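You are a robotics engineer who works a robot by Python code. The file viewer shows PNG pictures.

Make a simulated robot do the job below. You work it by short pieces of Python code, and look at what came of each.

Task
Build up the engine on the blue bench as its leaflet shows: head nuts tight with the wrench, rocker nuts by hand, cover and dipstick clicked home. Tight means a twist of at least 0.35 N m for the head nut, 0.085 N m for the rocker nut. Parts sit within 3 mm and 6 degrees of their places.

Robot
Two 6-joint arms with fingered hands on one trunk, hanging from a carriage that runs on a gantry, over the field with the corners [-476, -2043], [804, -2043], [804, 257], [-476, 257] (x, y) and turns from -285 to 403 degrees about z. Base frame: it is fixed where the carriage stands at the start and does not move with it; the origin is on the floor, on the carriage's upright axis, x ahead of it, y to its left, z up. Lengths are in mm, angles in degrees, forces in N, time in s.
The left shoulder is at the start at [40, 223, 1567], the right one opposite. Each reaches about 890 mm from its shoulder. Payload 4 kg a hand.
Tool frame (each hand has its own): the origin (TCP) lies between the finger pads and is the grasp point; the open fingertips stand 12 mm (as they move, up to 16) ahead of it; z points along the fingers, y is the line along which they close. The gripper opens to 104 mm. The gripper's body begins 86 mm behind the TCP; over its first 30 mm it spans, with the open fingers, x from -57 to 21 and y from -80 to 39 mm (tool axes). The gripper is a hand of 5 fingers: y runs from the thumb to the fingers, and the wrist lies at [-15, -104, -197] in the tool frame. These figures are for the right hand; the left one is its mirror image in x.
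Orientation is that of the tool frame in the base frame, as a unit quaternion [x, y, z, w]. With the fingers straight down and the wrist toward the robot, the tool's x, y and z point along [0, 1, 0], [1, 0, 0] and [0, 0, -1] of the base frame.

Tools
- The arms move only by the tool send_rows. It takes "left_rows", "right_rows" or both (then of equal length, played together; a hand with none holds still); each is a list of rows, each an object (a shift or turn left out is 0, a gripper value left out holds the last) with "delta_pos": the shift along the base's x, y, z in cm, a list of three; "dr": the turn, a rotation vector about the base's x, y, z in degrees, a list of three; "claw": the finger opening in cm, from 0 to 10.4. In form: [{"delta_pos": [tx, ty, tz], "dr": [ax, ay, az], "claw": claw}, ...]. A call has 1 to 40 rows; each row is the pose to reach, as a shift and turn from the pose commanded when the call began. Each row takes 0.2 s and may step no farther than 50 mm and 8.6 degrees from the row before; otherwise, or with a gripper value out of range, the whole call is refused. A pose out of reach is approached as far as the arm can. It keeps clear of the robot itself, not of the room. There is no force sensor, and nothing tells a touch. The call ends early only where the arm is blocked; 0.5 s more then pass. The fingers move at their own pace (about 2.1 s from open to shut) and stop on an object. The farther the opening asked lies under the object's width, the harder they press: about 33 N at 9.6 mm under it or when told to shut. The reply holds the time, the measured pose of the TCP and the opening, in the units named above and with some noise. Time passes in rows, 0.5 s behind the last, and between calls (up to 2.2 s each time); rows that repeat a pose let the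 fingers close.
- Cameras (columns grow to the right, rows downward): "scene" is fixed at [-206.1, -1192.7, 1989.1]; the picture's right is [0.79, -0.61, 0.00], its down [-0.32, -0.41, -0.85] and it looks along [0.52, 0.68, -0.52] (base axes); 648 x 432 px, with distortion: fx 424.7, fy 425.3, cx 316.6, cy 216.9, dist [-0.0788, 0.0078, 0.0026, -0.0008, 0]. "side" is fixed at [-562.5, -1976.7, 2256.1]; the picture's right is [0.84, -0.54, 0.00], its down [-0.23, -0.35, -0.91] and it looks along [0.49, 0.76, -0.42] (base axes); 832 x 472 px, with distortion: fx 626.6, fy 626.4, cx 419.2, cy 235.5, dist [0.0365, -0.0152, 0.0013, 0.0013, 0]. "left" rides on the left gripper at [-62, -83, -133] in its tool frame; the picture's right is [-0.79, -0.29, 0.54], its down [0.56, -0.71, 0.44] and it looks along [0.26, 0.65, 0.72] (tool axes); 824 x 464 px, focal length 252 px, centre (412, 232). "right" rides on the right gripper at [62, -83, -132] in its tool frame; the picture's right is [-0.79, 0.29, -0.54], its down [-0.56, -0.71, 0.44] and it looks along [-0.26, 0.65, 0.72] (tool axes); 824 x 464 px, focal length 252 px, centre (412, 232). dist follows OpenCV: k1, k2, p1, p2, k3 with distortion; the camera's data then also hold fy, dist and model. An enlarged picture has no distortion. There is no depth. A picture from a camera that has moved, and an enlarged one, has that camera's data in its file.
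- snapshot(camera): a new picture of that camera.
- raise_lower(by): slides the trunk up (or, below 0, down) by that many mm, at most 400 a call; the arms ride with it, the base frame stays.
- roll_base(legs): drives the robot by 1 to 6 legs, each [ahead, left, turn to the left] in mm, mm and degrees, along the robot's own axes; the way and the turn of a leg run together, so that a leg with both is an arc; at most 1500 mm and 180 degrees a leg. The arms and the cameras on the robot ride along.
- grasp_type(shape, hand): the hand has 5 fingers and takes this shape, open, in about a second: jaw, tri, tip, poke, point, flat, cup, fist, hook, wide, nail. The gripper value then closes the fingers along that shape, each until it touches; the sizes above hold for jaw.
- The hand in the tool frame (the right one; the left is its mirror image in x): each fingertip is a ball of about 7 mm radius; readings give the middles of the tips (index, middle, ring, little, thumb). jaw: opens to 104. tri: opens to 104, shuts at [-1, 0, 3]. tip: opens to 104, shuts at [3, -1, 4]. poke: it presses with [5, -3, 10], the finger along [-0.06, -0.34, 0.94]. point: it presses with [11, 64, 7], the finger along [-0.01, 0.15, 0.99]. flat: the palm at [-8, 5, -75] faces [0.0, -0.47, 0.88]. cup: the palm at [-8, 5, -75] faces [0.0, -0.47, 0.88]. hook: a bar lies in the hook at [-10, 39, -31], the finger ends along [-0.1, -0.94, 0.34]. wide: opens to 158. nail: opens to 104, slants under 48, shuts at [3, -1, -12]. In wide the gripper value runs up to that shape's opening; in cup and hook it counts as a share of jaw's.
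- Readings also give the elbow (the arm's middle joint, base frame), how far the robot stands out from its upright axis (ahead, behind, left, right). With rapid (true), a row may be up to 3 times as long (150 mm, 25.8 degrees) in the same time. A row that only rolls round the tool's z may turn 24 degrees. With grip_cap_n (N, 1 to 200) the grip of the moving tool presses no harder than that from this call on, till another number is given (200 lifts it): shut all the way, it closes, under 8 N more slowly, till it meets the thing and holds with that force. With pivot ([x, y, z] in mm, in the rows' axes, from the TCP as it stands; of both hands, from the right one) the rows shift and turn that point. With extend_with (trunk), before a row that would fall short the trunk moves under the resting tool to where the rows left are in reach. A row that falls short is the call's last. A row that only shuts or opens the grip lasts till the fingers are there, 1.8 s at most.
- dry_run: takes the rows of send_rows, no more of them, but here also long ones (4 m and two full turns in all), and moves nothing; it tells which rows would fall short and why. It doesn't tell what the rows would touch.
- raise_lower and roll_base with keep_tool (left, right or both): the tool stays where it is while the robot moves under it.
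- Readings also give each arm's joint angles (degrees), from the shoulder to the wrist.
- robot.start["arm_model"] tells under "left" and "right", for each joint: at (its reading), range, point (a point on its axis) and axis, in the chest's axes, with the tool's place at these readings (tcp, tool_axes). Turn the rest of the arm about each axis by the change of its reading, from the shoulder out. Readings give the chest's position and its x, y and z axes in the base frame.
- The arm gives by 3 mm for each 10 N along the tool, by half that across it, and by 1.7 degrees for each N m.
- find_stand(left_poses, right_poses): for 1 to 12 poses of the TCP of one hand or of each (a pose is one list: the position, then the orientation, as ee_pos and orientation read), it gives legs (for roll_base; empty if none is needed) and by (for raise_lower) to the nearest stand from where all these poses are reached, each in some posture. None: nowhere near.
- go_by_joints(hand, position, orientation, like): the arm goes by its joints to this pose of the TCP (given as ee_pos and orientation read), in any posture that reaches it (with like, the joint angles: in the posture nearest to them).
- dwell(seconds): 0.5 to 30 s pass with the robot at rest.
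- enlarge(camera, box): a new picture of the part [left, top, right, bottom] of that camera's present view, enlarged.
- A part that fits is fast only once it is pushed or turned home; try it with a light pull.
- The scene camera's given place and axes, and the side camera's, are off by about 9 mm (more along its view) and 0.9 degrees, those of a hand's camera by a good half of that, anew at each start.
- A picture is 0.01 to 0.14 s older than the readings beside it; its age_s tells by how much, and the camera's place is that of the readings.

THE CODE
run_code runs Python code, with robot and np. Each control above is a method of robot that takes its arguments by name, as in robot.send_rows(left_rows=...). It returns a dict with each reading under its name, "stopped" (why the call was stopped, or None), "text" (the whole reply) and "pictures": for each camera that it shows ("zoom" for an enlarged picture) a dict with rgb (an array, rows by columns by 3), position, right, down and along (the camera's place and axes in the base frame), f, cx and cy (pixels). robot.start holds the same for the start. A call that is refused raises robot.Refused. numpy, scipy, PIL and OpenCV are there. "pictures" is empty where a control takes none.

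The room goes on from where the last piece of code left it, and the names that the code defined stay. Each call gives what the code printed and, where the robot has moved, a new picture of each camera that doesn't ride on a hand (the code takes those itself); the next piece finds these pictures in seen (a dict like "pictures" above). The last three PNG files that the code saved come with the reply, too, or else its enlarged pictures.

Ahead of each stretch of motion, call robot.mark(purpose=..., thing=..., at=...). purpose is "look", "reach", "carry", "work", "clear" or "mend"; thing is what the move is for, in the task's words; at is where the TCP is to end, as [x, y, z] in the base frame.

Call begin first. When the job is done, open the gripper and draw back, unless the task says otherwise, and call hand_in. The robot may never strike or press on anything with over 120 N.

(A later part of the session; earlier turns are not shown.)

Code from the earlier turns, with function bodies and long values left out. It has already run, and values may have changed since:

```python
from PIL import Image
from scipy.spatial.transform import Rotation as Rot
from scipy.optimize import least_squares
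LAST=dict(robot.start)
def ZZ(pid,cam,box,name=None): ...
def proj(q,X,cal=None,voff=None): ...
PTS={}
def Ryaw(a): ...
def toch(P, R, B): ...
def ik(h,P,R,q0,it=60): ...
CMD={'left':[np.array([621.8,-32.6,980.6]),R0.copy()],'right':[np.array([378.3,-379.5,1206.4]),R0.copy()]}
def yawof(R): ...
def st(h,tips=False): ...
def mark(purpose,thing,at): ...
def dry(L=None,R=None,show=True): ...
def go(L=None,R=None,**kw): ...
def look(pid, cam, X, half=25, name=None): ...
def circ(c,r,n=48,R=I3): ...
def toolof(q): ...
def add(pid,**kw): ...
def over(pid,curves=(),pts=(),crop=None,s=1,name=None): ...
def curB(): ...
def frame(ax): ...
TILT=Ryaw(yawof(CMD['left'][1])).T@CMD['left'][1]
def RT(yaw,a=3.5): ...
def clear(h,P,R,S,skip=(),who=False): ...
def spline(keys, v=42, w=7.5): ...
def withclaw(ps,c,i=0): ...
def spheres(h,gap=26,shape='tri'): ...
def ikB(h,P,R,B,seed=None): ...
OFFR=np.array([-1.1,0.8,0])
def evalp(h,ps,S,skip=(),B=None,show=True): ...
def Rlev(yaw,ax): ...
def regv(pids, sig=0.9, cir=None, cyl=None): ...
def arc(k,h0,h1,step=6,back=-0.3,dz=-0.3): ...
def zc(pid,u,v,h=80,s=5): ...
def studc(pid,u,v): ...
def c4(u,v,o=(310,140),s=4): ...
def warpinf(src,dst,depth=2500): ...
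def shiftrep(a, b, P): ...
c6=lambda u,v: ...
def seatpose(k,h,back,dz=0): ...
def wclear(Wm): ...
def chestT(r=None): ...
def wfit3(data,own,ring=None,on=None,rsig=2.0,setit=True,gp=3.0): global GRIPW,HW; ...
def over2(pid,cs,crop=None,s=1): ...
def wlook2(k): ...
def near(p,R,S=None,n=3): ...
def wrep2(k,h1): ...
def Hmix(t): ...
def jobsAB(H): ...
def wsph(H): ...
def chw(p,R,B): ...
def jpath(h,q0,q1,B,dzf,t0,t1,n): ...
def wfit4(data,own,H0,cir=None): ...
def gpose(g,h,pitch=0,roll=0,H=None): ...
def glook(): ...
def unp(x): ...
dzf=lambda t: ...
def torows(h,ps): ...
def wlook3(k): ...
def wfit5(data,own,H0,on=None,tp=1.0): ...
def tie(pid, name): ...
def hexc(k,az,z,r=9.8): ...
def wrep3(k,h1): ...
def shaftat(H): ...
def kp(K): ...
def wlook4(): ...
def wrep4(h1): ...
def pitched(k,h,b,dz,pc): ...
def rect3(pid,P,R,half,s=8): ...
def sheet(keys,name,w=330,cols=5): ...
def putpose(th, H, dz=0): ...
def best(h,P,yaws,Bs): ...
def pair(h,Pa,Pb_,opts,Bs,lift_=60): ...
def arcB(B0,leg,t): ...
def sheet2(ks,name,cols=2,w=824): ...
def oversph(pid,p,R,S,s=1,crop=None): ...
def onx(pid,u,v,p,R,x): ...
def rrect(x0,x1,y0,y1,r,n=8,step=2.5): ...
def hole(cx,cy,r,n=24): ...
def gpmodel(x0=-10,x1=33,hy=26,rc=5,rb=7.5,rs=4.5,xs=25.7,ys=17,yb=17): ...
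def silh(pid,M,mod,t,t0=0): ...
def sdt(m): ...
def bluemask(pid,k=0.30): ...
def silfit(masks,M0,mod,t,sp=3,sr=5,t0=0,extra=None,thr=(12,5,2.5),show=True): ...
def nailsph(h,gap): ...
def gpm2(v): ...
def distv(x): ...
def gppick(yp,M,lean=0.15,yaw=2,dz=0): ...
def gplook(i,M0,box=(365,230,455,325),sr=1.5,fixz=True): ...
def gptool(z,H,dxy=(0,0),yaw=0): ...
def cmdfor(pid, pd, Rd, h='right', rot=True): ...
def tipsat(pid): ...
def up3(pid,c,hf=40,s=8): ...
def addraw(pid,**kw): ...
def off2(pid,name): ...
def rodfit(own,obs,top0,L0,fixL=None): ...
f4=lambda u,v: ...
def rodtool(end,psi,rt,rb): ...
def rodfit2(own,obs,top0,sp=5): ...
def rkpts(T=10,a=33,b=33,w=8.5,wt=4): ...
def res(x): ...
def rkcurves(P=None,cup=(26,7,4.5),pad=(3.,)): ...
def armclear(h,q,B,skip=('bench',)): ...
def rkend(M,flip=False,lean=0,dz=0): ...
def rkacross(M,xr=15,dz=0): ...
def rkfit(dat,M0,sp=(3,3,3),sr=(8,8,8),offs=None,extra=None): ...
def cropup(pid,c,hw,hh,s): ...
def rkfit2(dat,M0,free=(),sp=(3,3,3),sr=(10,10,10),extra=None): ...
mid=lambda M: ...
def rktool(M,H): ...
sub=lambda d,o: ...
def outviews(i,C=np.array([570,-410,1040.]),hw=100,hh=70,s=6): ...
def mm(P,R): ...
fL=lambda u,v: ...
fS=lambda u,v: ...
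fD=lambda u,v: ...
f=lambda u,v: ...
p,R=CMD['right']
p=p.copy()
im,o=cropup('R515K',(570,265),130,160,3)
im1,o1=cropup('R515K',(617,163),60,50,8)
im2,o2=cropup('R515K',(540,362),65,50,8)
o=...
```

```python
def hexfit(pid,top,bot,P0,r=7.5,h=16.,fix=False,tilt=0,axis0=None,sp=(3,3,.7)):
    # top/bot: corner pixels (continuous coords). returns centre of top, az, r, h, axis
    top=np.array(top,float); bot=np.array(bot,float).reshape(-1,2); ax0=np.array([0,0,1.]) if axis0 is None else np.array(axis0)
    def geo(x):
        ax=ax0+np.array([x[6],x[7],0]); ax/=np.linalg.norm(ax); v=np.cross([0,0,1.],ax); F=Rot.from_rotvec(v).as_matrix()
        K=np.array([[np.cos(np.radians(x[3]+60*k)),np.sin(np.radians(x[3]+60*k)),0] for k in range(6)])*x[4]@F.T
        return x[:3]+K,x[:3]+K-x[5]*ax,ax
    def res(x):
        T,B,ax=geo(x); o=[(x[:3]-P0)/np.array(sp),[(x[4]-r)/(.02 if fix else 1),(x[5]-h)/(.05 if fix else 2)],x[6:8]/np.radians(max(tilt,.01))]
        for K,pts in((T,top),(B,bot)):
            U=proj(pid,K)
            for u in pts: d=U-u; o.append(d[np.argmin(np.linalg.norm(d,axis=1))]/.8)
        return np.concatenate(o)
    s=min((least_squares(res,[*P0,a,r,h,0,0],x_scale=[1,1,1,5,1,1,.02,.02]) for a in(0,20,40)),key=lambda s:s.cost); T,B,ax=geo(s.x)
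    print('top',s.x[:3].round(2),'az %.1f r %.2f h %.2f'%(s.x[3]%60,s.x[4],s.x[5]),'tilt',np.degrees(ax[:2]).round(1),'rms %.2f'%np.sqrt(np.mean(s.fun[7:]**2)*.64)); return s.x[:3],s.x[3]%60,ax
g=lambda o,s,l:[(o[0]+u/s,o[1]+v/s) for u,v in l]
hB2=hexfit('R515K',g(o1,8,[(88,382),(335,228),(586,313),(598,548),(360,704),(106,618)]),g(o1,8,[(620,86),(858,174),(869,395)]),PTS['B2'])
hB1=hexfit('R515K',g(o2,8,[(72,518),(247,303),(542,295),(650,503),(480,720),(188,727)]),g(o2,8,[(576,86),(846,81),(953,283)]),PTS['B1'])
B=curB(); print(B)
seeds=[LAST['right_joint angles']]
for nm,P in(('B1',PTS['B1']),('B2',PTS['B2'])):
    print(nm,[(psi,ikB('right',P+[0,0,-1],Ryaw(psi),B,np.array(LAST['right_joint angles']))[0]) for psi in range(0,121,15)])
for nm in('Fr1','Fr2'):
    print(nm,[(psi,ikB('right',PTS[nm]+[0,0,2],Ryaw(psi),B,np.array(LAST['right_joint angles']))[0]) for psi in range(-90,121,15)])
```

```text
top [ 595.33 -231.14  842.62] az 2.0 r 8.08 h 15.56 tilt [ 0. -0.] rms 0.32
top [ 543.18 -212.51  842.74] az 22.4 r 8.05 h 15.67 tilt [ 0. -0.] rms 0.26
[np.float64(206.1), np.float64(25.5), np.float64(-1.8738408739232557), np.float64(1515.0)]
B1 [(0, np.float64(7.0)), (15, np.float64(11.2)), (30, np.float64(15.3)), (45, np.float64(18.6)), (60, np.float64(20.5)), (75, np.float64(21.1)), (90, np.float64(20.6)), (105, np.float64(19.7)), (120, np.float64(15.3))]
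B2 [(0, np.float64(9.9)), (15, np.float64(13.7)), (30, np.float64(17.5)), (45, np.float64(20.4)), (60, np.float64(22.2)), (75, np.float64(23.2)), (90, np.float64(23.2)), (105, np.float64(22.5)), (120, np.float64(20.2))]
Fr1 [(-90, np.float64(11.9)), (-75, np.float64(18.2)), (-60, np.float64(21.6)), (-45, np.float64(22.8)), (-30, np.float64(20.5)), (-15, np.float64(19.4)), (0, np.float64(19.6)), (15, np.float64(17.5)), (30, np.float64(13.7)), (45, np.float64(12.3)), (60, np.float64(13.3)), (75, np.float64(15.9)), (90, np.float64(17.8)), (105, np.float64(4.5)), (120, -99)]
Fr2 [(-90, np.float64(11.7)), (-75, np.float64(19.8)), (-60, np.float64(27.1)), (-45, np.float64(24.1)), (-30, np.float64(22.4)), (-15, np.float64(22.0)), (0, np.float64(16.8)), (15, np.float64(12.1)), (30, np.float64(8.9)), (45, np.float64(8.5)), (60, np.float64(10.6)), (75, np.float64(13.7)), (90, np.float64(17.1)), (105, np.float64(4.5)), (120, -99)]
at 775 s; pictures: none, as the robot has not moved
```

```python
PTS['B2']=np.array([595.35,-231.15,842.6]); PTS['B1']=np.array([543.15,-212.4,842.7])
Rg=RT(32); Pg=PTS['B2']+[0,0,-0.8]-Rg@np.array(OFFR)
print(Pg)
p,R=CMD['right']
ps=spline([(p,R),(p+[0,14,5],R),(np.array([575,-265,1005.]),RT(12,1.5)),(np.array([594,-232,915.]),RT(29)),(Pg+[0,0,30],Rg)],v=42)+[(Pg+[0,0,14],Rg,None),(Pg+[0,0,4],Rg,None)]
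ps=withclaw(ps,27,1)
o=evalp('right',ps[:3],spheres('right',77)); o=evalp('right',ps,spheres('right',30),skip=('B2',))
q=np.array(LAST['right_joint angles'])
for p_,R_,_ in ps:
    q,e=ik('right',*toch(p_,R_,curB()),q)
print(armclear('right',q,curB()))
dry(R=ps)
```

```text
[ 594.09 -230.64  841.75]
[ 555. -316. 1031.] 3 m 16 step 10 (np.float64(27.1), 'rs1') [-24.  21.   0. 124.  14. -60.   7.]
[ 568. -280. 1016.] 9 m 19 step 12 (np.float64(48.3), 'engine') [-20.  12.   0. 121.  14. -62.  -5.]
[ 580. -255.  991.] 16 m 21 step 11 (np.float64(56.5), 'sB') [-17.   8.   0. 116.  18. -61. -16.]
min margin 16.4 max step 12 min clear 27.1
[ 555. -316. 1031.] 3 m 16 step 10 (np.float64(27.1), 'rs1') [-24.  21.   0. 124.  14. -60.   7.]
[ 568. -280. 1016.] 9 m 19 step 12 (np.float64(48.3), 'rk1') [-20.  12.   0. 121.  14. -62.  -5.]
[ 580. -255.  991.] 16 m 21 step 11 (np.float64(56.5), 'sB') [-17.   8.   0. 116.  18. -61. -16.]
[ 590. -239.  954.] 23 m 19 step 11 (np.float64(47.0), 'engine') [-15.   6.   0. 108.  23. -57. -27.]
[ 594. -232.  913.] 29 m 20 step 11 (np.float64(43.4), 'engine') [-12.   7.   0.  99.  30. -53. -39.]
[ 594. -231.  872.] 32 m 20 step 9 (np.float64(20.5), 'nA') [-10.   7.   0.  90.  35. -49. -47.]
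[ 594. -231.  856.] 32 m 19 step 4 (np.float64(7.2), 'nA') [ -8.   6.   0.  86.  37. -47. -49.]
[ 594. -231.  846.] 32 m 19 step 3 (np.float64(-0.5), 'nA') [ -8.   6.   0.  84.  38. -45. -51.]
min margin 16.4 max step 12 min clear -0.5
(13.0, 'nA')
dry(8): every row is in reach
at 775 s; pictures: scene, side
```

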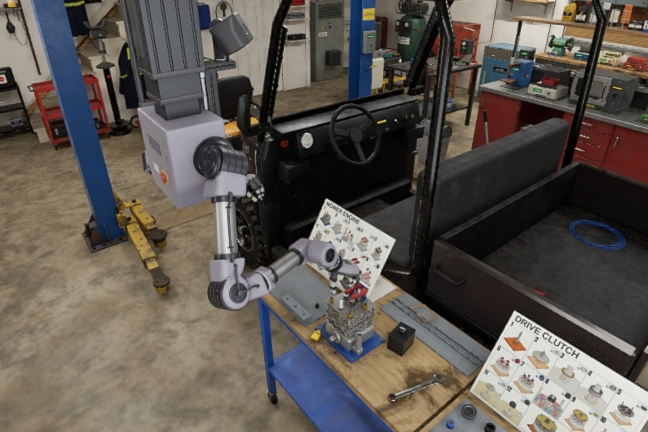

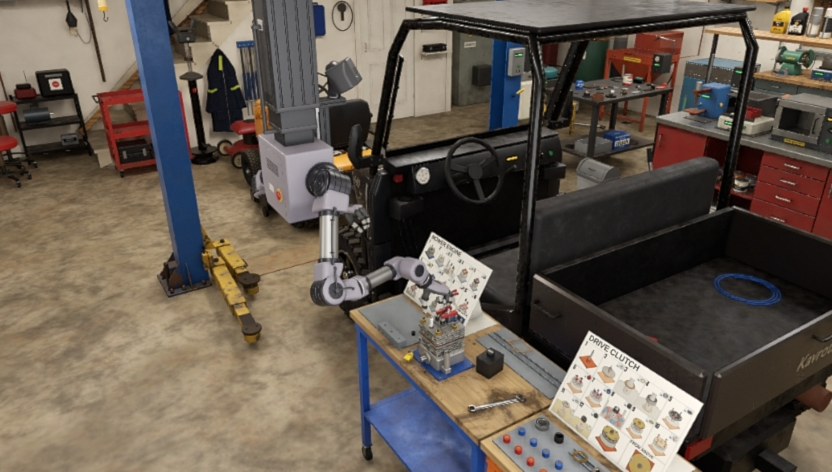

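```python
S=spheres('right',27); B=curB()
for nm in('B1','B2'):
    for psi in list(np.arange(-30,131,10)):
        Rg=RT(psi); Pg=PTS[nm]+[0,0,-0.8]-Rg@np.array(OFFR)
        m,q=ikB('right',Pg,Rg,B,np.array(LAST['right_joint angles']))
        print(nm,psi,m,clear('right',Pg,Rg,S,(nm,'bench'),who=True),armclear('right',q,B) if q is not None else None,q)
```

```text
B1 -30 2.3 (np.float64(15.2), 'B2') (140.0, 'engine') [-18. -11.   0.  76. -56. -29.  65.]
B1 -20 3.5 (np.float64(17.3), 'B2') (119.0, 'engine') [-19.  -9.   0.  79. -43. -25.  46.]
B1 -10 4.8 (np.float64(15.3), 'B2') (104.0, 'engine') [-19.  -8.   0.  82. -24. -24.  21.]
B1 0 7.0 (np.float64(15.0), 'B2') (87.0, 'engine') [-19.  -6.   0.  86.  -4. -27.  -3.]
B1 10 10.1 (np.float64(16.4), 'holder') (71.0, 'engine') [-19.  -3.   0.  89.  12. -31. -22.]
B1 20 13.5 (np.float64(17.6), 'holder') (55.0, 'engine') [-18.   0.   0.  90.  24. -37. -37.]
B1 30 16.6 (np.float64(19.7), 'holder') (34.0, 'engine') [-16.   4.   0.  90.  34. -42. -49.]
B1 40 19.3 (np.float64(8.8), 'engine') (22.0, 'engine') [-14.   6.   0.  89.  42. -49. -60.]
B1 50 21.2 (np.float64(-3.5), 'nA') (10.0, 'nA') [-12.   8.   0.  87.  47. -55. -69.]
B1 60 22.5 (np.float64(-13.0), 'nA') (1.0, 'nA') [ -9.   9.   0.  85.  51. -62. -78.]
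B1 70 23.0 (np.float64(-14.1), 'nA') (-2.0, 'nA') [ -5.  10.   0.  81.  52. -69. -86.]
B1 80 22.9 (np.float64(-15.4), 'rk1') (-4.0, 'rk1') [ -2.  10.   0.  78.  52. -76. -95.]
B1 90 22.5 (np.float64(-14.8), 'rk1') (-2.0, 'sB') [   2.    9.    0.   73.   50.  -82. -103.]
B1 100 21.9 (np.float64(-14.8), 'sB') (-1.0, 'sB') [   6.    8.    0.   69.   47.  -88. -111.]
B1 110 18.1 (np.float64(-8.2), 'engine') (5.0, 'sB') [   9.    6.    0.   64.   43.  -93. -119.]
B1 120 14.2 (np.float64(-11.4), 'engine') (13.0, 'engine') [  13.    5.    0.   59.   37.  -97. -128.]
B1 130 11.5 (np.float64(-11.3), 'engine') (21.0, 'engine') [  16.    3.    0.   54.   31. -100. -136.]
B2 -30 4.8 (np.float64(15.2), 'B1') (111.0, 'engine') [-10.  -8.   0.  70. -50. -31.  61.]
B2 -20 6.0 (np.float64(14.0), 'B1') (95.0, 'engine') [-11.  -7.   0.  73. -38. -27.  43.]
B2 -10 7.5 (np.float64(14.7), 'B1') (80.0, 'engine') [-11.  -6.   0.  77. -20. -26.  20.]
B2 0 9.8 (np.float64(16.9), 'B1') (56.0, 'engine') [-11.  -3.   0.  80.  -2. -29.  -3.]
B2 10 12.7 (np.float64(20.5), 'B1') (40.0, 'engine') [-11.  -0.   0.  83.  14. -33. -21.]
B2 20 15.8 (np.float64(12.9), 'nA') (23.0, 'engine') [-10.   3.   0.  83.  26. -38. -36.]
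B2 30 18.6 (np.float64(-1.2), 'nA') (10.0, 'nA') [ -8.   6.   0.  83.  36. -44. -49.]
B2 40 21.0 (np.float64(-9.6), 'nA') (6.0, 'nA') [ -5.   8.   0.  81.  44. -50. -60.]
B2 50 22.7 (np.float64(-15.0), 'rk1') (-5.0, 'rk1') [ -3.  10.   0.  78.  49. -56. -71.]
B2 60 23.8 (np.float64(-24.8), 'rk1') (-15.0, 'rk1') [  1.  11.   0.  75.  52. -63. -80.]
B2 70 24.7 (np.float64(-31.2), 'rk1') (-19.0, 'rk1') [  5.  11.   0.  70.  53. -70. -89.]
B2 80 25.0 (np.float64(-34.1), 'rk1') (-24.0, 'rk1') [  9.  11.   0.  65.  53. -76. -98.]
B2 90 24.9 (np.float64(-32.1), 'rk1') (-21.0, 'rk1') [  13.   10.    0.   59.   51.  -81. -107.]
B2 100 24.4 (np.float64(-20.5), 'engine') (-7.0, 'rk1') [  18.    9.    0.   52.   47.  -86. -116.]
B2 110 22.0 (np.float64(-27.0), 'engine') (11.0, 'rk1') [  23.    7.    0.   44.   42.  -89. -125.]
B2 120 18.8 (np.float64(-30.2), 'engine') (26.0, 'rk1') [  29.    6.    0.   34.   37.  -90. -135.]
B2 130 -99 (np.float64(-29.0), 'engine') None None
at 775 s; pictures: none, as the robot has not moved
```

```python
Rg=RT(20); Pg=PTS['B2']+[0,0,-0.8]-Rg@np.array(OFFR)
p,R=CMD['right']
ps=spline([(p,R),(p+[0,14,5],R),(np.array([575,-265,1005.]),RT(8,1.5)),(np.array([594,-232,915.]),RT(18)),(Pg+[0,0,32],Rg)],v=40)+[(Pg+[0,0,18],Rg,None),(Pg+[0,0,9],Rg,None)]
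ps=withclaw(ps,27,0)
o=evalp('right',ps,spheres('right',40),skip=('B2',))
mark('reach','rocker nut',Pg)
go(R=ps); st('right',True)
ZZ('R605','right',[330,225,480,335],'a.png'); print(proj('R605',PTS['B2']),proj('R605',PTS['B1']))
```

```text
[ 553. -323. 1032.] 1 m 16 step 8 (np.float64(25.1), 'rs1') [-25.  22.   0. 124.  14. -59.  10.]
[ 564. -291. 1022.] 5 m 18 step 9 (np.float64(40.0), 'rs1') [-21.  13.   0. 122.  12. -62.   1.]
[ 575. -264. 1004.] 8 m 20 step 8 (np.float64(58.2), 'rk1') [-19.   7.   0. 118.  11. -61.  -8.]
[ 585. -247.  975.] 12 m 17 step 7 (np.float64(50.4), 'engine') [-17.   4.   0. 113.  13. -57. -15.]
[ 592. -236.  943.] 15 m 16 step 7 (np.float64(46.0), 'engine') [-15.   3.   0. 106.  16. -53. -21.]
[ 594. -232.  909.] 18 m 16 step 7 (np.float64(42.5), 'engine') [-14.   3.   0.  99.  20. -48. -27.]
[ 594. -230.  874.] 20 m 16 step 8 (np.float64(32.5), 'engine') [-12.   3.   0.  91.  24. -43. -32.]
[ 594. -230.  860.] 20 m 16 step 3 (np.float64(21.6), 'bench') [-11.   3.   0.  88.  25. -41. -34.]
[ 594. -230.  851.] 20 m 16 step 2 (np.float64(12.6), 'bench') [-10.   3.   0.  86.  26. -39. -35.]
min margin 15.6 max step 9 min clear 12.6
right t 777.2 pos [ 594.9 -231.3  849.4] yaw 19.9 err [ 0.68 -0.91 -1.35] [ 0.1   0.14 -0.11] gap 26.6 q [-10, 3, 0, 85, 26, -39, -35]
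right t 777.2 pos [ 594.9 -231.3  849.4] yaw 19.9 err [ 0.68 -0.91 -1.35] [ 0.1   0.14 -0.11] gap 26.6 q [-10, 3, 0, 85, 26, -39, -35]
   tips [[6.2, 21.2, 3.6], [-10.1, 20.3, 3.0], [-25.6, -7.3, -54.5], [-42.1, -9.4, -60.5], [-0.2, -21.3, 2.4]]
[433.62 242.36] [115.2 383.2]
at 777 s; pictures: scene, side, a.png
```

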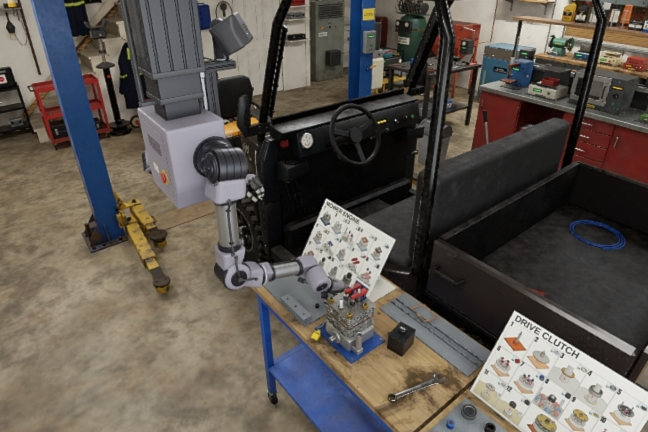

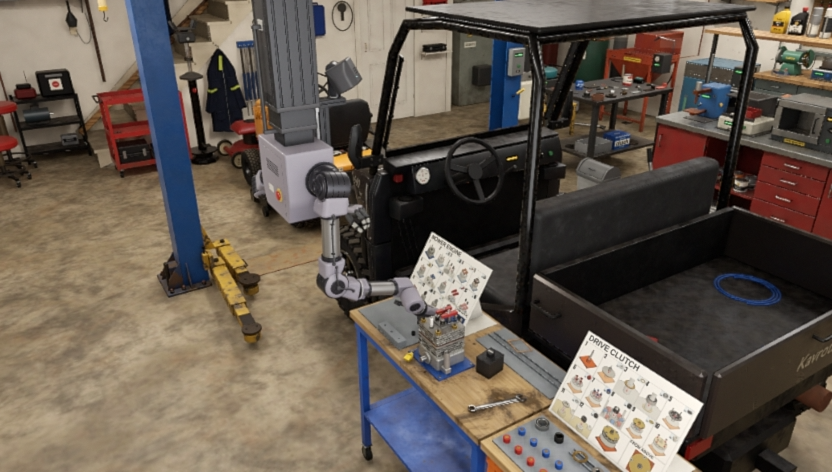

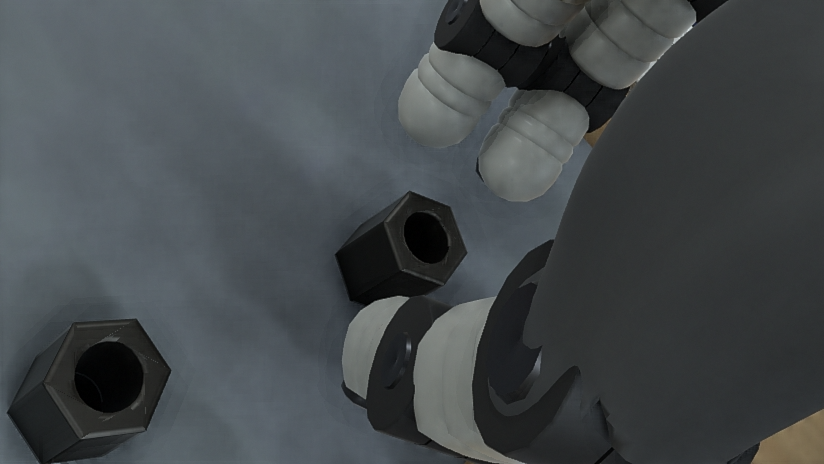

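```python
add('R605',B2=(426,237),B1=(108.5,375.5)); regv(['R605'],sig=1.5)
p_,R_=toolof('R605'); print(p_, yawof(R_))
h_=hexfit('R605',[(410.5,191),(450.5,207),(467.5,253),(444,285.5),(401,270),(384.5,222)],[(335,255),(350.5,299)],PTS['B2'],r=8.06,h=15.6,fix=True)
pc,Rc=cmdfor('R605',Pg,Rg); print(pc-CMD['right'][0])
go(R=[((pc+CMD['right'][0])/2+[0,0,0],Rc,None),(pc,Rc,None)]); st('right',True)
ZZ('R606','right',[330,225,480,335],'a.png'); print(proj('R606',PTS['B2']),proj('R606',PTS['B1']))
```

```text
R605 off [-0.41 -1.09  0.96] [-0.01 -0.01 -0.01] res [ 0.3  0.  -0.2  0. ]
[ 594.85 -231.3   849.94] 20.011822720333708
top [ 595.64 -231.2   842.21] az 2.3 r 8.05 h 15.61 tilt [ 0. -0.] rms 0.52
[-0.63  0.91 -8.19]
right t 778.1 pos [ 592.7 -228.3  842.7] yaw 20.0 err [-0.9   1.17  0.14] [-0.    0.12  0.06] gap 26.6 q [-10, 2, 0, 84, 26, -38, -36]
right t 778.1 pos [ 592.7 -228.3  842.7] yaw 20.0 err [-0.9   1.17  0.14] [-0.    0.12  0.06] gap 26.6 q [-10, 2, 0, 84, 26, -38, -36]
   tips [[6.2, 21.2, 3.6], [-10.1, 20.3, 3.0], [-25.6, -7.3, -54.5], [-42.1, -9.4, -60.5], [-0.2, -21.3, 2.4]]
[465.51 229.27] [151.09 368.6 ]
at 778 s; pictures: scene, side, a.png
```

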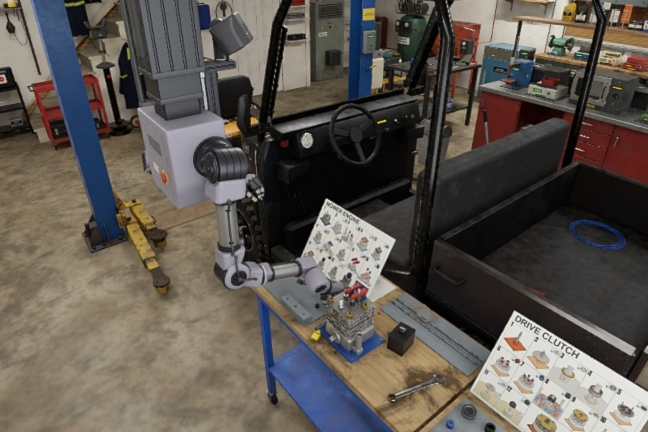

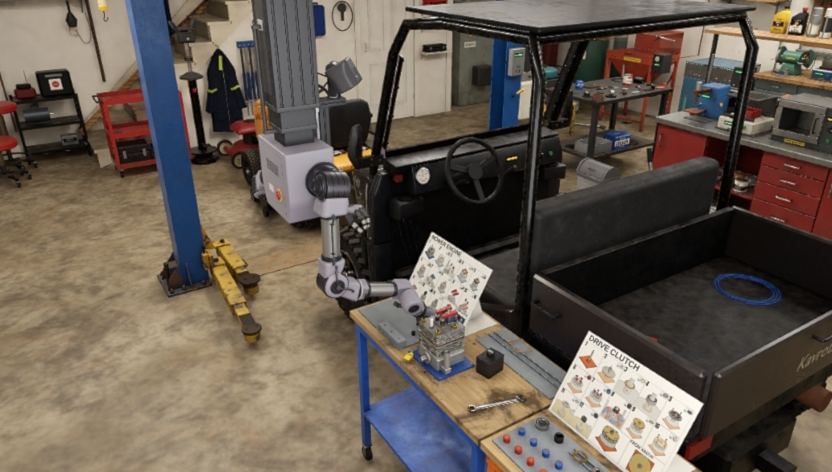

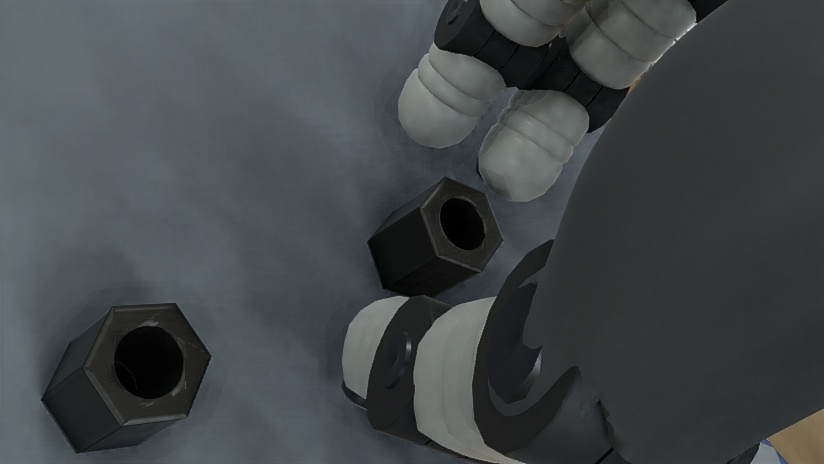

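```python
add('R606',B2=(462,223.5),B1=(147.5,361.5)); regv(['R606'],sig=1.5)
p_,R_=toolof('R606'); print(p_, yawof(R_)); print('nut top in tool',R_.T@(PTS['B2']-p_),'at ball level',R_.T@(PTS['B2']-[0,0,4.5]-p_))
h_=hexfit('R606',[(446,177),(486,193),(504,239),(481,272),(437,256),(420.5,208)],[(367,242),(383,288)],PTS['B2'],r=8.06,h=15.6,fix=True); print(R_.T@(h_[0]-p_))
```

```text
R606 off [-0.26 -0.81  0.05] [-0.01  0.   -0.01] res [ 0.1  0.2 -0.1 -0.1]
[ 593.3  -229.73  843.05] 19.994686408540023
nut top in tool [-2.03  1.41  0.54] at ball level [-2.03  1.13  5.03]
top [ 595.57 -231.13  842.44] az 2.2 r 8.05 h 15.62 tilt [ 0. -0.] rms 0.71
[-2.09  1.61  0.72]
at 778 s; pictures: none, as the robot has not moved
```

```python
p,R=CMD['right']; p=p+[0.2,-0.3,-1.5]
go(R=[(p,R,None),(p,R,0)],cap=10); st('right',True)
ZZ('R607','right',[330,225,480,335],'a.png')
mark('carry','rocker nut',[567.8,-414.6,1046])
go(R=[(p+[0,0,8],R,None),(p+[0,0,25],R,None)]); st('right',True)
ZZ('R608','right',[360,240,460,315],'b.png')
```

```text
right t 779.7 pos [ 592.2 -230.2  840.7] yaw 20.1 err [-1.6  -0.43 -0.36] [-0.16  0.09  0.06] gap 10.3 q [-10, 2, 0, 84, 26, -37, -36]
right t 779.7 pos [ 592.2 -230.2  840.7] yaw 20.1 err [-1.6  -0.43 -0.36] [-0.16  0.09  0.06] gap 10.3 q [-10, 2, 0, 84, 26, -37, -36]
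   tips [[5.3, 10.3, 4.0], [-10.5, 11.3, 2.4], [-25.7, -6.4, -60.1], [-42.0, -9.1, -65.8], [0.5, -12.2, 2.8]]
right t 780.6 pos [ 596.4 -228.4  866.5] yaw 20.1 err [2.6  1.37 0.44] [-0.16  0.09  0.06] gap 9.1 q [-11, 2, 0, 89, 23, -41, -33]
right t 780.6 pos [ 596.4 -228.4  866.5] yaw 20.1 err [2.6  1.37 0.44] [-0.16  0.09  0.06] gap 9.1 q [-11, 2, 0, 89, 23, -41, -33]
   tips [[5.3, 10.3, 4.0], [-10.5, 11.3, 2.4], [-26.2, -5.4, -66.0], [-42.8, -8.0, -69.9], [0.5, -12.2, 2.8]]
at 781 s; pictures: scene, side, a.png, b.png
```

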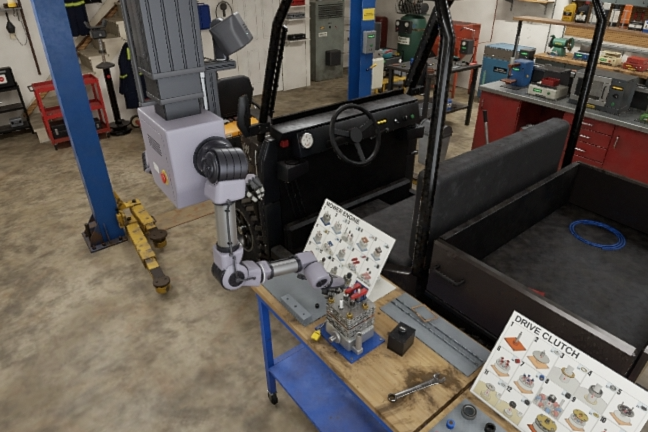

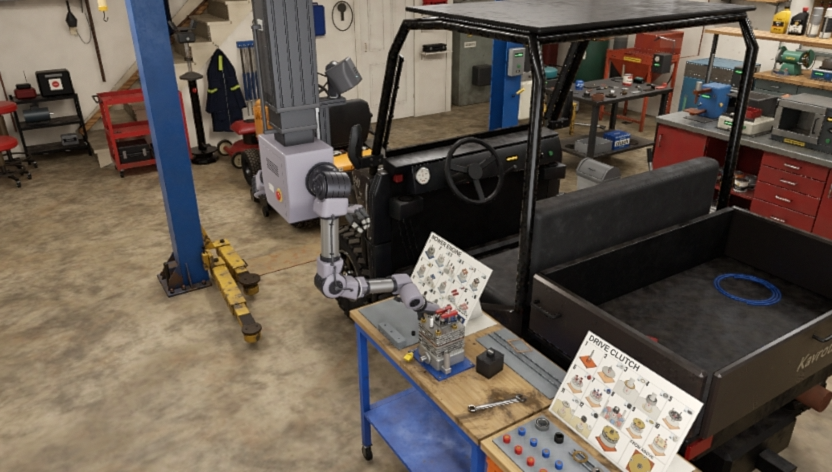

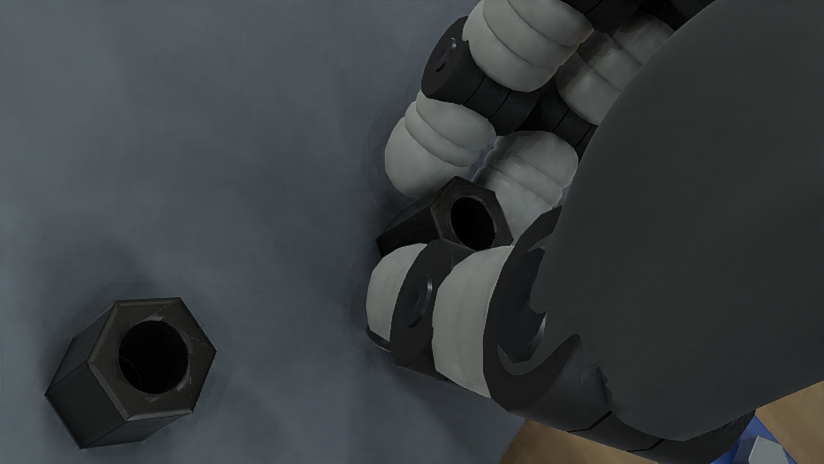

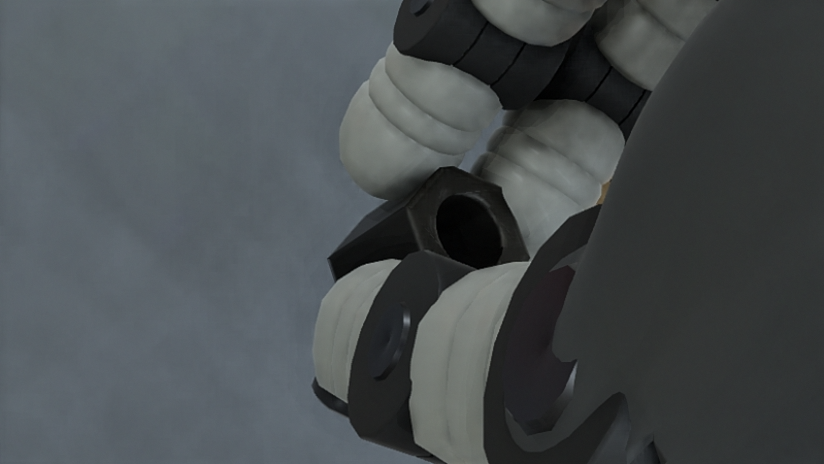

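```python
im,o=cropup('R608',(430,230),120,90,5); im=(np.clip((im/255.)**.55,0,1)*255).astype(np.uint8); Image.fromarray(im).save('a.png'); print(o)
look('L608','left',CMD['right'][0]-[0,0,6],half=20,name='b.png')
```

```text
[310 140]
at 781 s; pictures: a.png, b.png
```

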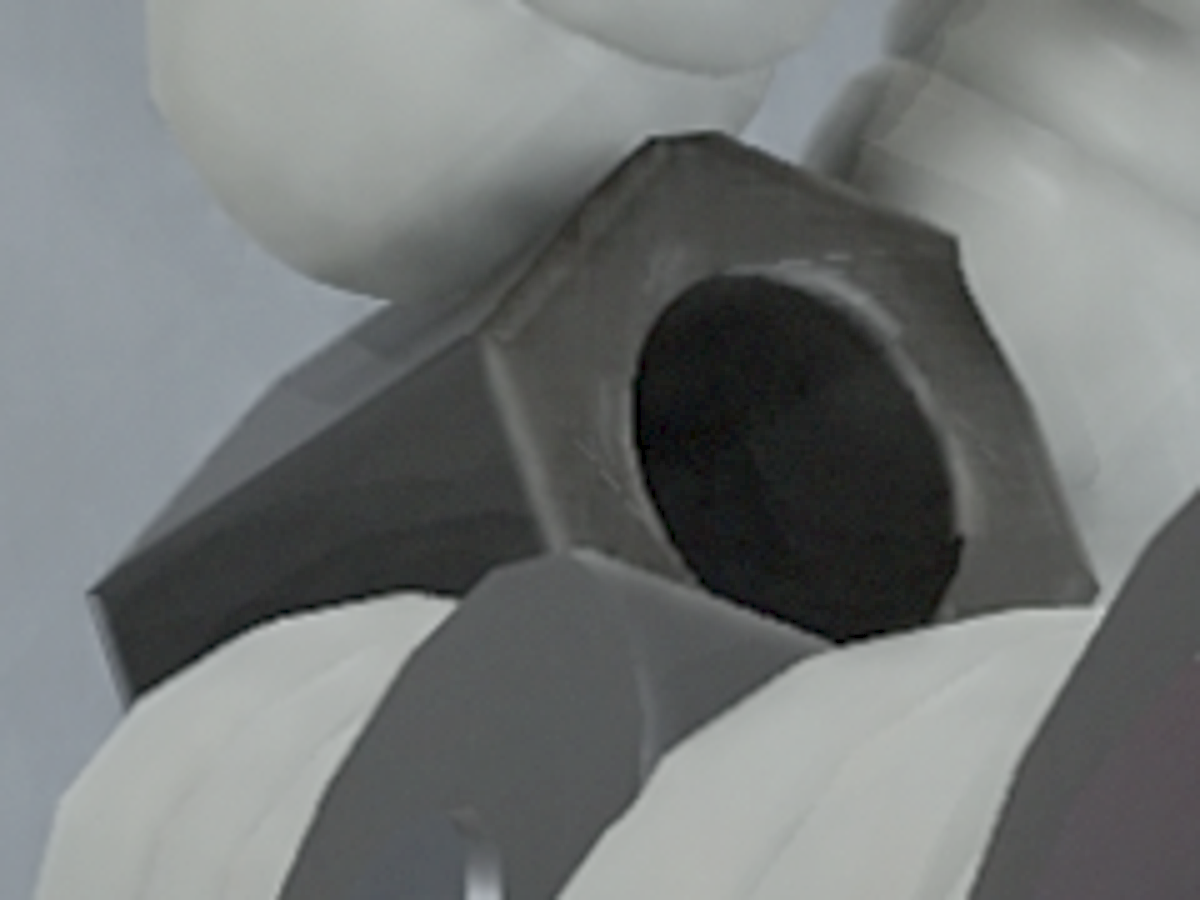

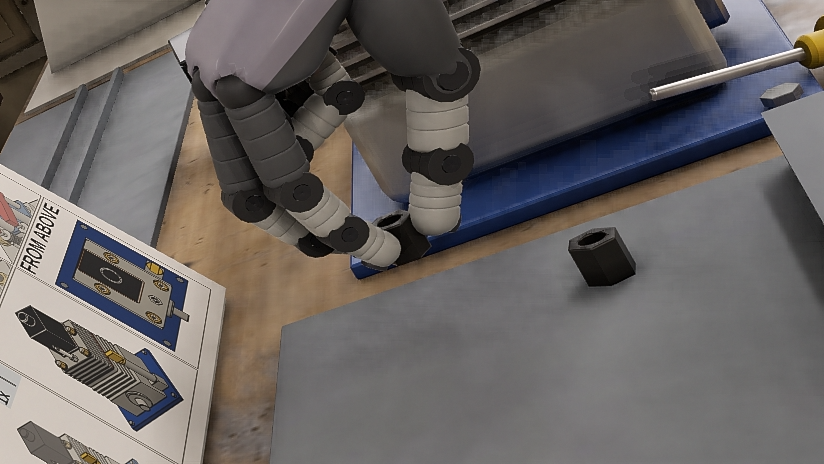

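```python
p_,R_=toolof('R608')
h_=hexfit('R608',g(o,5,[(476,335),(958,234),(1100,597),(688,112)]),g(o,5,[(88,595),(278,380)]),p_+R_@[-2,0,-1.5],r=8.06,h=15.6,fix=True,tilt=8,sp=(1.5,1.5,1.5))
NT=R_.T@(h_[0]-p_); NA=R_.T@h_[2]; print('top in tool',NT,'axis',NA,'bottom',NT-15.6*NA)
over('R608',[circ(h_[0],4.3,200,frame(h_[2]))],crop=(310,140,550,320),s=4,name='a.png')
im,o2=cropup('L608',(400,235),50,45,10); im=(np.clip((im/255.)**.6,0,1)*255).astype(np.uint8); Image.fromarray(im).save('b.png')
```

```text
top [ 597.97 -232.09  867.45] az 1.2 r 8.06 h 15.61 tilt [0.4 0.3] rms 1.52
top in tool [-2.29  1.05 -1.96] axis [-0.    0.07 -1.  ] bottom [-2.26 -0.03 13.61]
at 781 s; pictures: a.png, b.png
```

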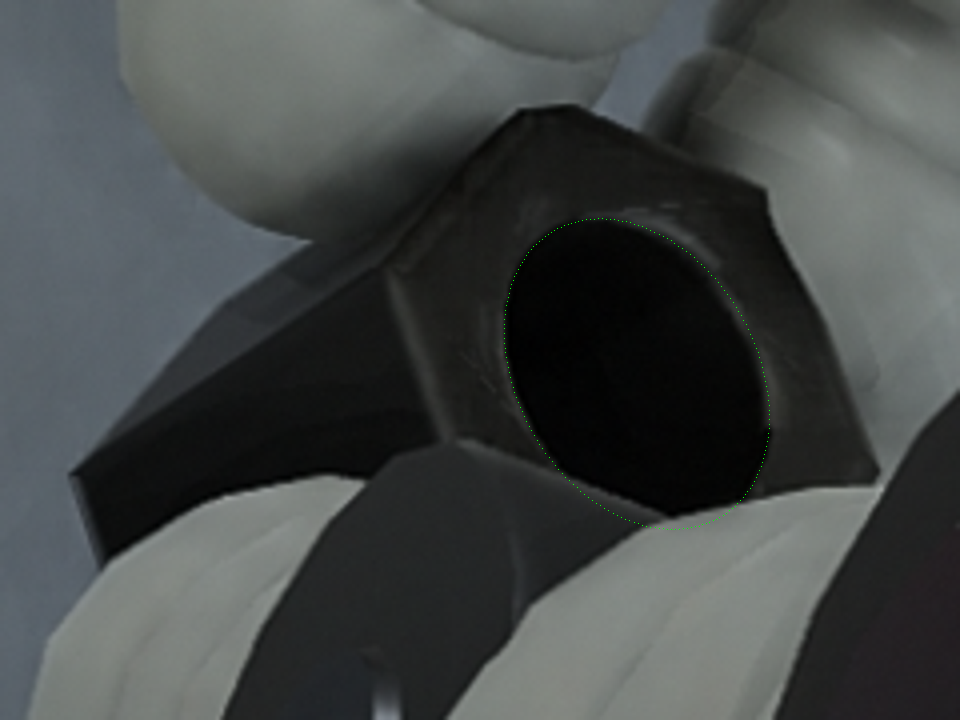

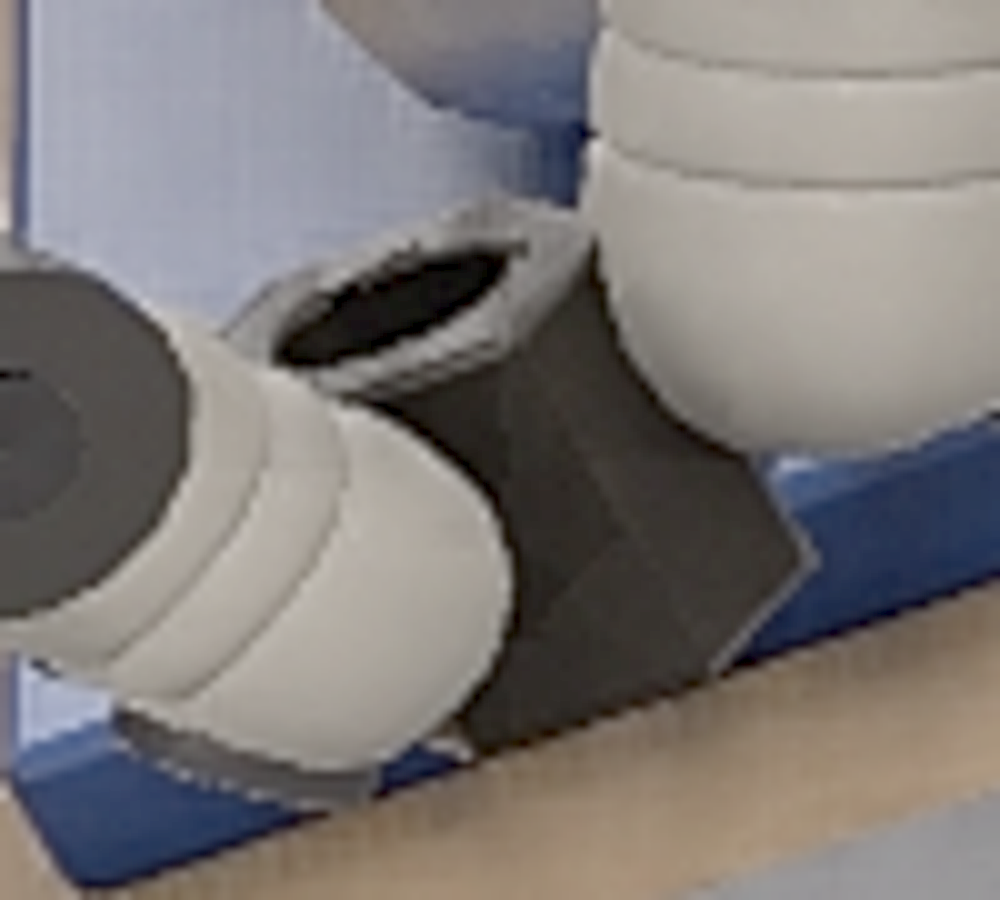

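```python
NB=NT-15.6*NA
Rh=Rlev(40,NA); Ph=PTS['Fr2']+[0,0,4.5]-Rh@NB; print(Ph)
p,R=CMD['right']
ps=spline([(p,R),(p+[0,0,60],R),(np.array([590,-255,1020.]),Rlev(26,NA)),(np.array([578,-330,1082.]),Rlev(34,NA)),(Ph+[0,14,16],Rh),(Ph+[0,0,6],Rh)],v=40)+[(Ph,Rh,None)]
S=np.vstack([spheres('right',12),[[*NB+[0,0,-5],8]]])
o=evalp('right',ps,S,skip=('B2','bench'))
go(R=ps); st('right',True)
ZZ('R609','right',[330,225,480,335],'a.png'); look('L609','left',[568,-410,1045],half=20,name='b.png'); look('S609','scene',[568,-410,1045],half=20,name='c.png')
for k in ['sA','sB','sC','Fr1','Fr2','Fv1','Fv2']: print(k,proj('R609',PTS[k]).round(1))
```

```text
[ 565.6  -413.47 1062.38]
[ 594. -230.  905.] 20 m 16 step 9 (np.float64(41.8), 'engine') [-13.   3.   0.  98.  22. -47. -30.]
[ 594. -231.  943.] 21 m 17 step 8 (np.float64(52.3), 'engine') [-15.   4.   0. 106.  21. -54. -27.]
[ 592. -239.  981.] 23 m 20 step 7 (np.float64(60.9), 'engine') [-15.   7.   0. 113.  24. -60. -26.]
[ 590. -253. 1017.] 26 m 21 step 6 (np.float64(73.5), 'engine') [-16.  13.   0. 119.  28. -64. -23.]
[ 587. -275. 1049.] 29 m 17 step 10 (np.float64(73.8), 'sB') [-17.  23.   0. 123.  36. -65. -19.]
[ 582. -304. 1074.] 32 m 15 step 14 (np.float64(63.8), 'rs1') [-19.  37.   0. 125.  45. -60. -15.]
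[ 576. -341. 1082.] 35 m 13 step 16 (np.float64(37.6), 'rs1') [-24.  53.   0. 124.  56. -48. -14.]
[ 568. -378. 1080.] 38 m 3 step 14 (np.float64(19.5), 'rs1') [-30.  67.   0. 120.  69. -35. -20.]
[ 566. -413. 1068.] 40 m 0 step 15 (np.float64(7.4), 'rs2') [-30.  71.   0. 113.  84. -32. -34.]
[ 566. -413. 1062.] 40 m 2 step 3 (np.float64(1.4), 'rs2') [-29.  69.   0. 112.  83. -34. -35.]
min margin 0.4 max step 16 min clear 1.4
right t 783.1 pos [ 565.6 -413.  1060.8] yaw 40.0 err [ 0.    0.47 -1.58] [0.02 0.33 0.06] gap 8.6 q [-29, 68, 0, 112, 83, -35, -35]
right t 783.1 pos [ 565.6 -413.  1060.8] yaw 40.0 err [ 0.    0.47 -1.58] [0.02 0.33 0.06] gap 8.6 q [-29, 68, 0, 112, 83, -35, -35]
   tips [[6.0, 9.9, 3.9], [-10.0, 11.5, 4.1], [-27.1, -3.3, -65.1], [-42.8, -7.1, -71.0], [0.5, -12.2, 2.8]]
sA [-202.7  128.3]
sB [169.   50.1]
sC [358.  479.4]
Fr1 [315.4  80.6]
Fr2 [399.2 257.4]
Fv1 [106.5 188. ]
Fv2 [181.1 369.5]
at 783 s; pictures: scene, side, a.png, b.png, c.png
```

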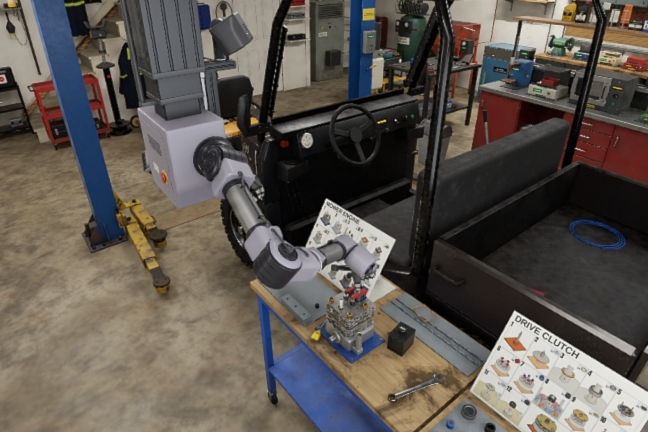

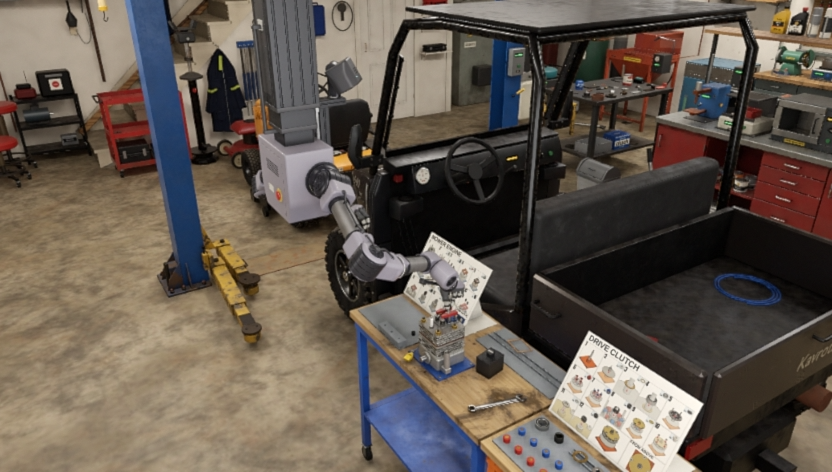

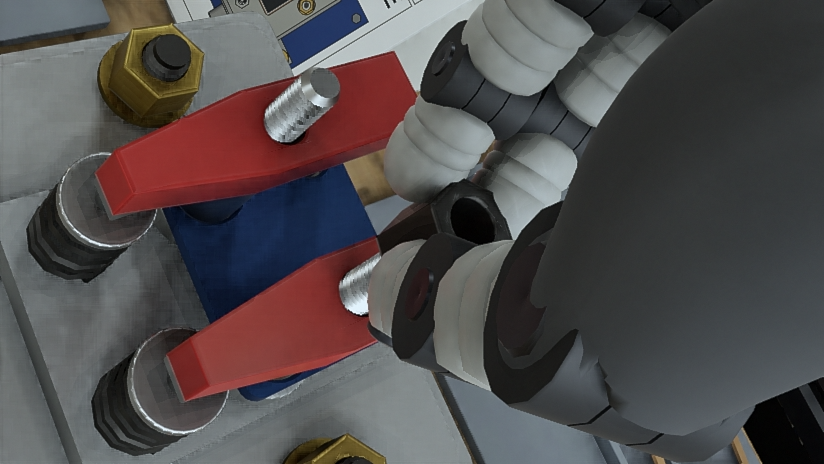

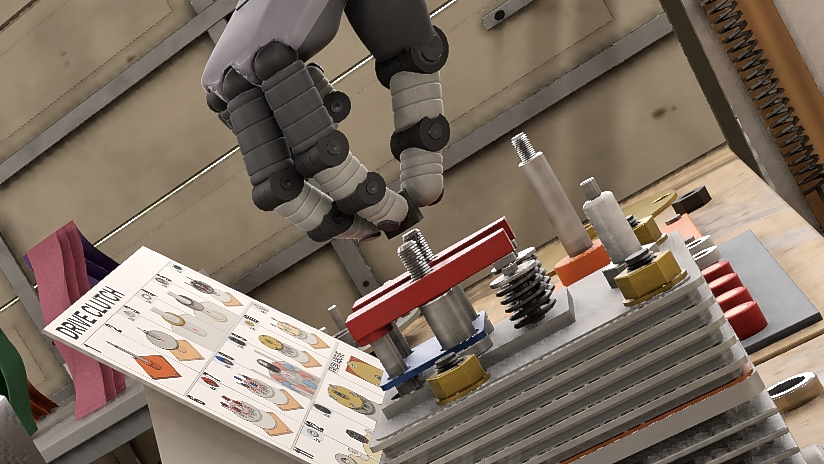

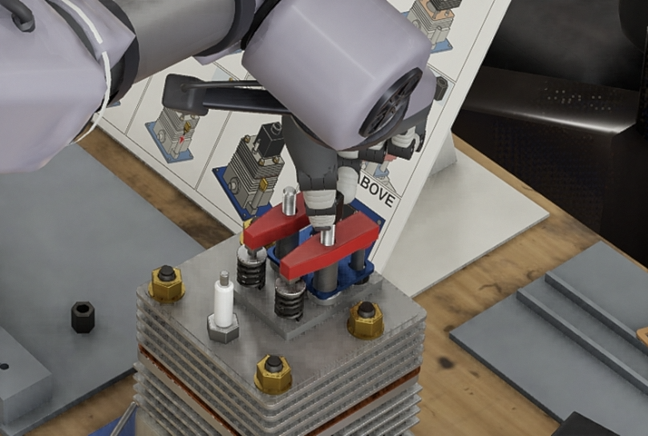

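```python
ZZ('R609z','right',[360,240,460,315])
im,o=cropup('R609z',(430,230),120,90,5); im=(np.clip((im/255.)**.55,0,1)*255).astype(np.uint8); Image.fromarray(im).save('a.png'); print(o)
im,o2=cropup('L609',(410,225),50,45,10); im=(np.clip((im/255.)**.6,0,1)*255).astype(np.uint8); Image.fromarray(im).save('b.png'); print(o2)
im,o3=cropup('R609',(250,140),170,130,3); Image.fromarray(im).save('c.png'); print(o3)
```

```text
[310 140]
[360 180]
[80 10]
at 783 s; pictures: a.png, b.png, c.png
```

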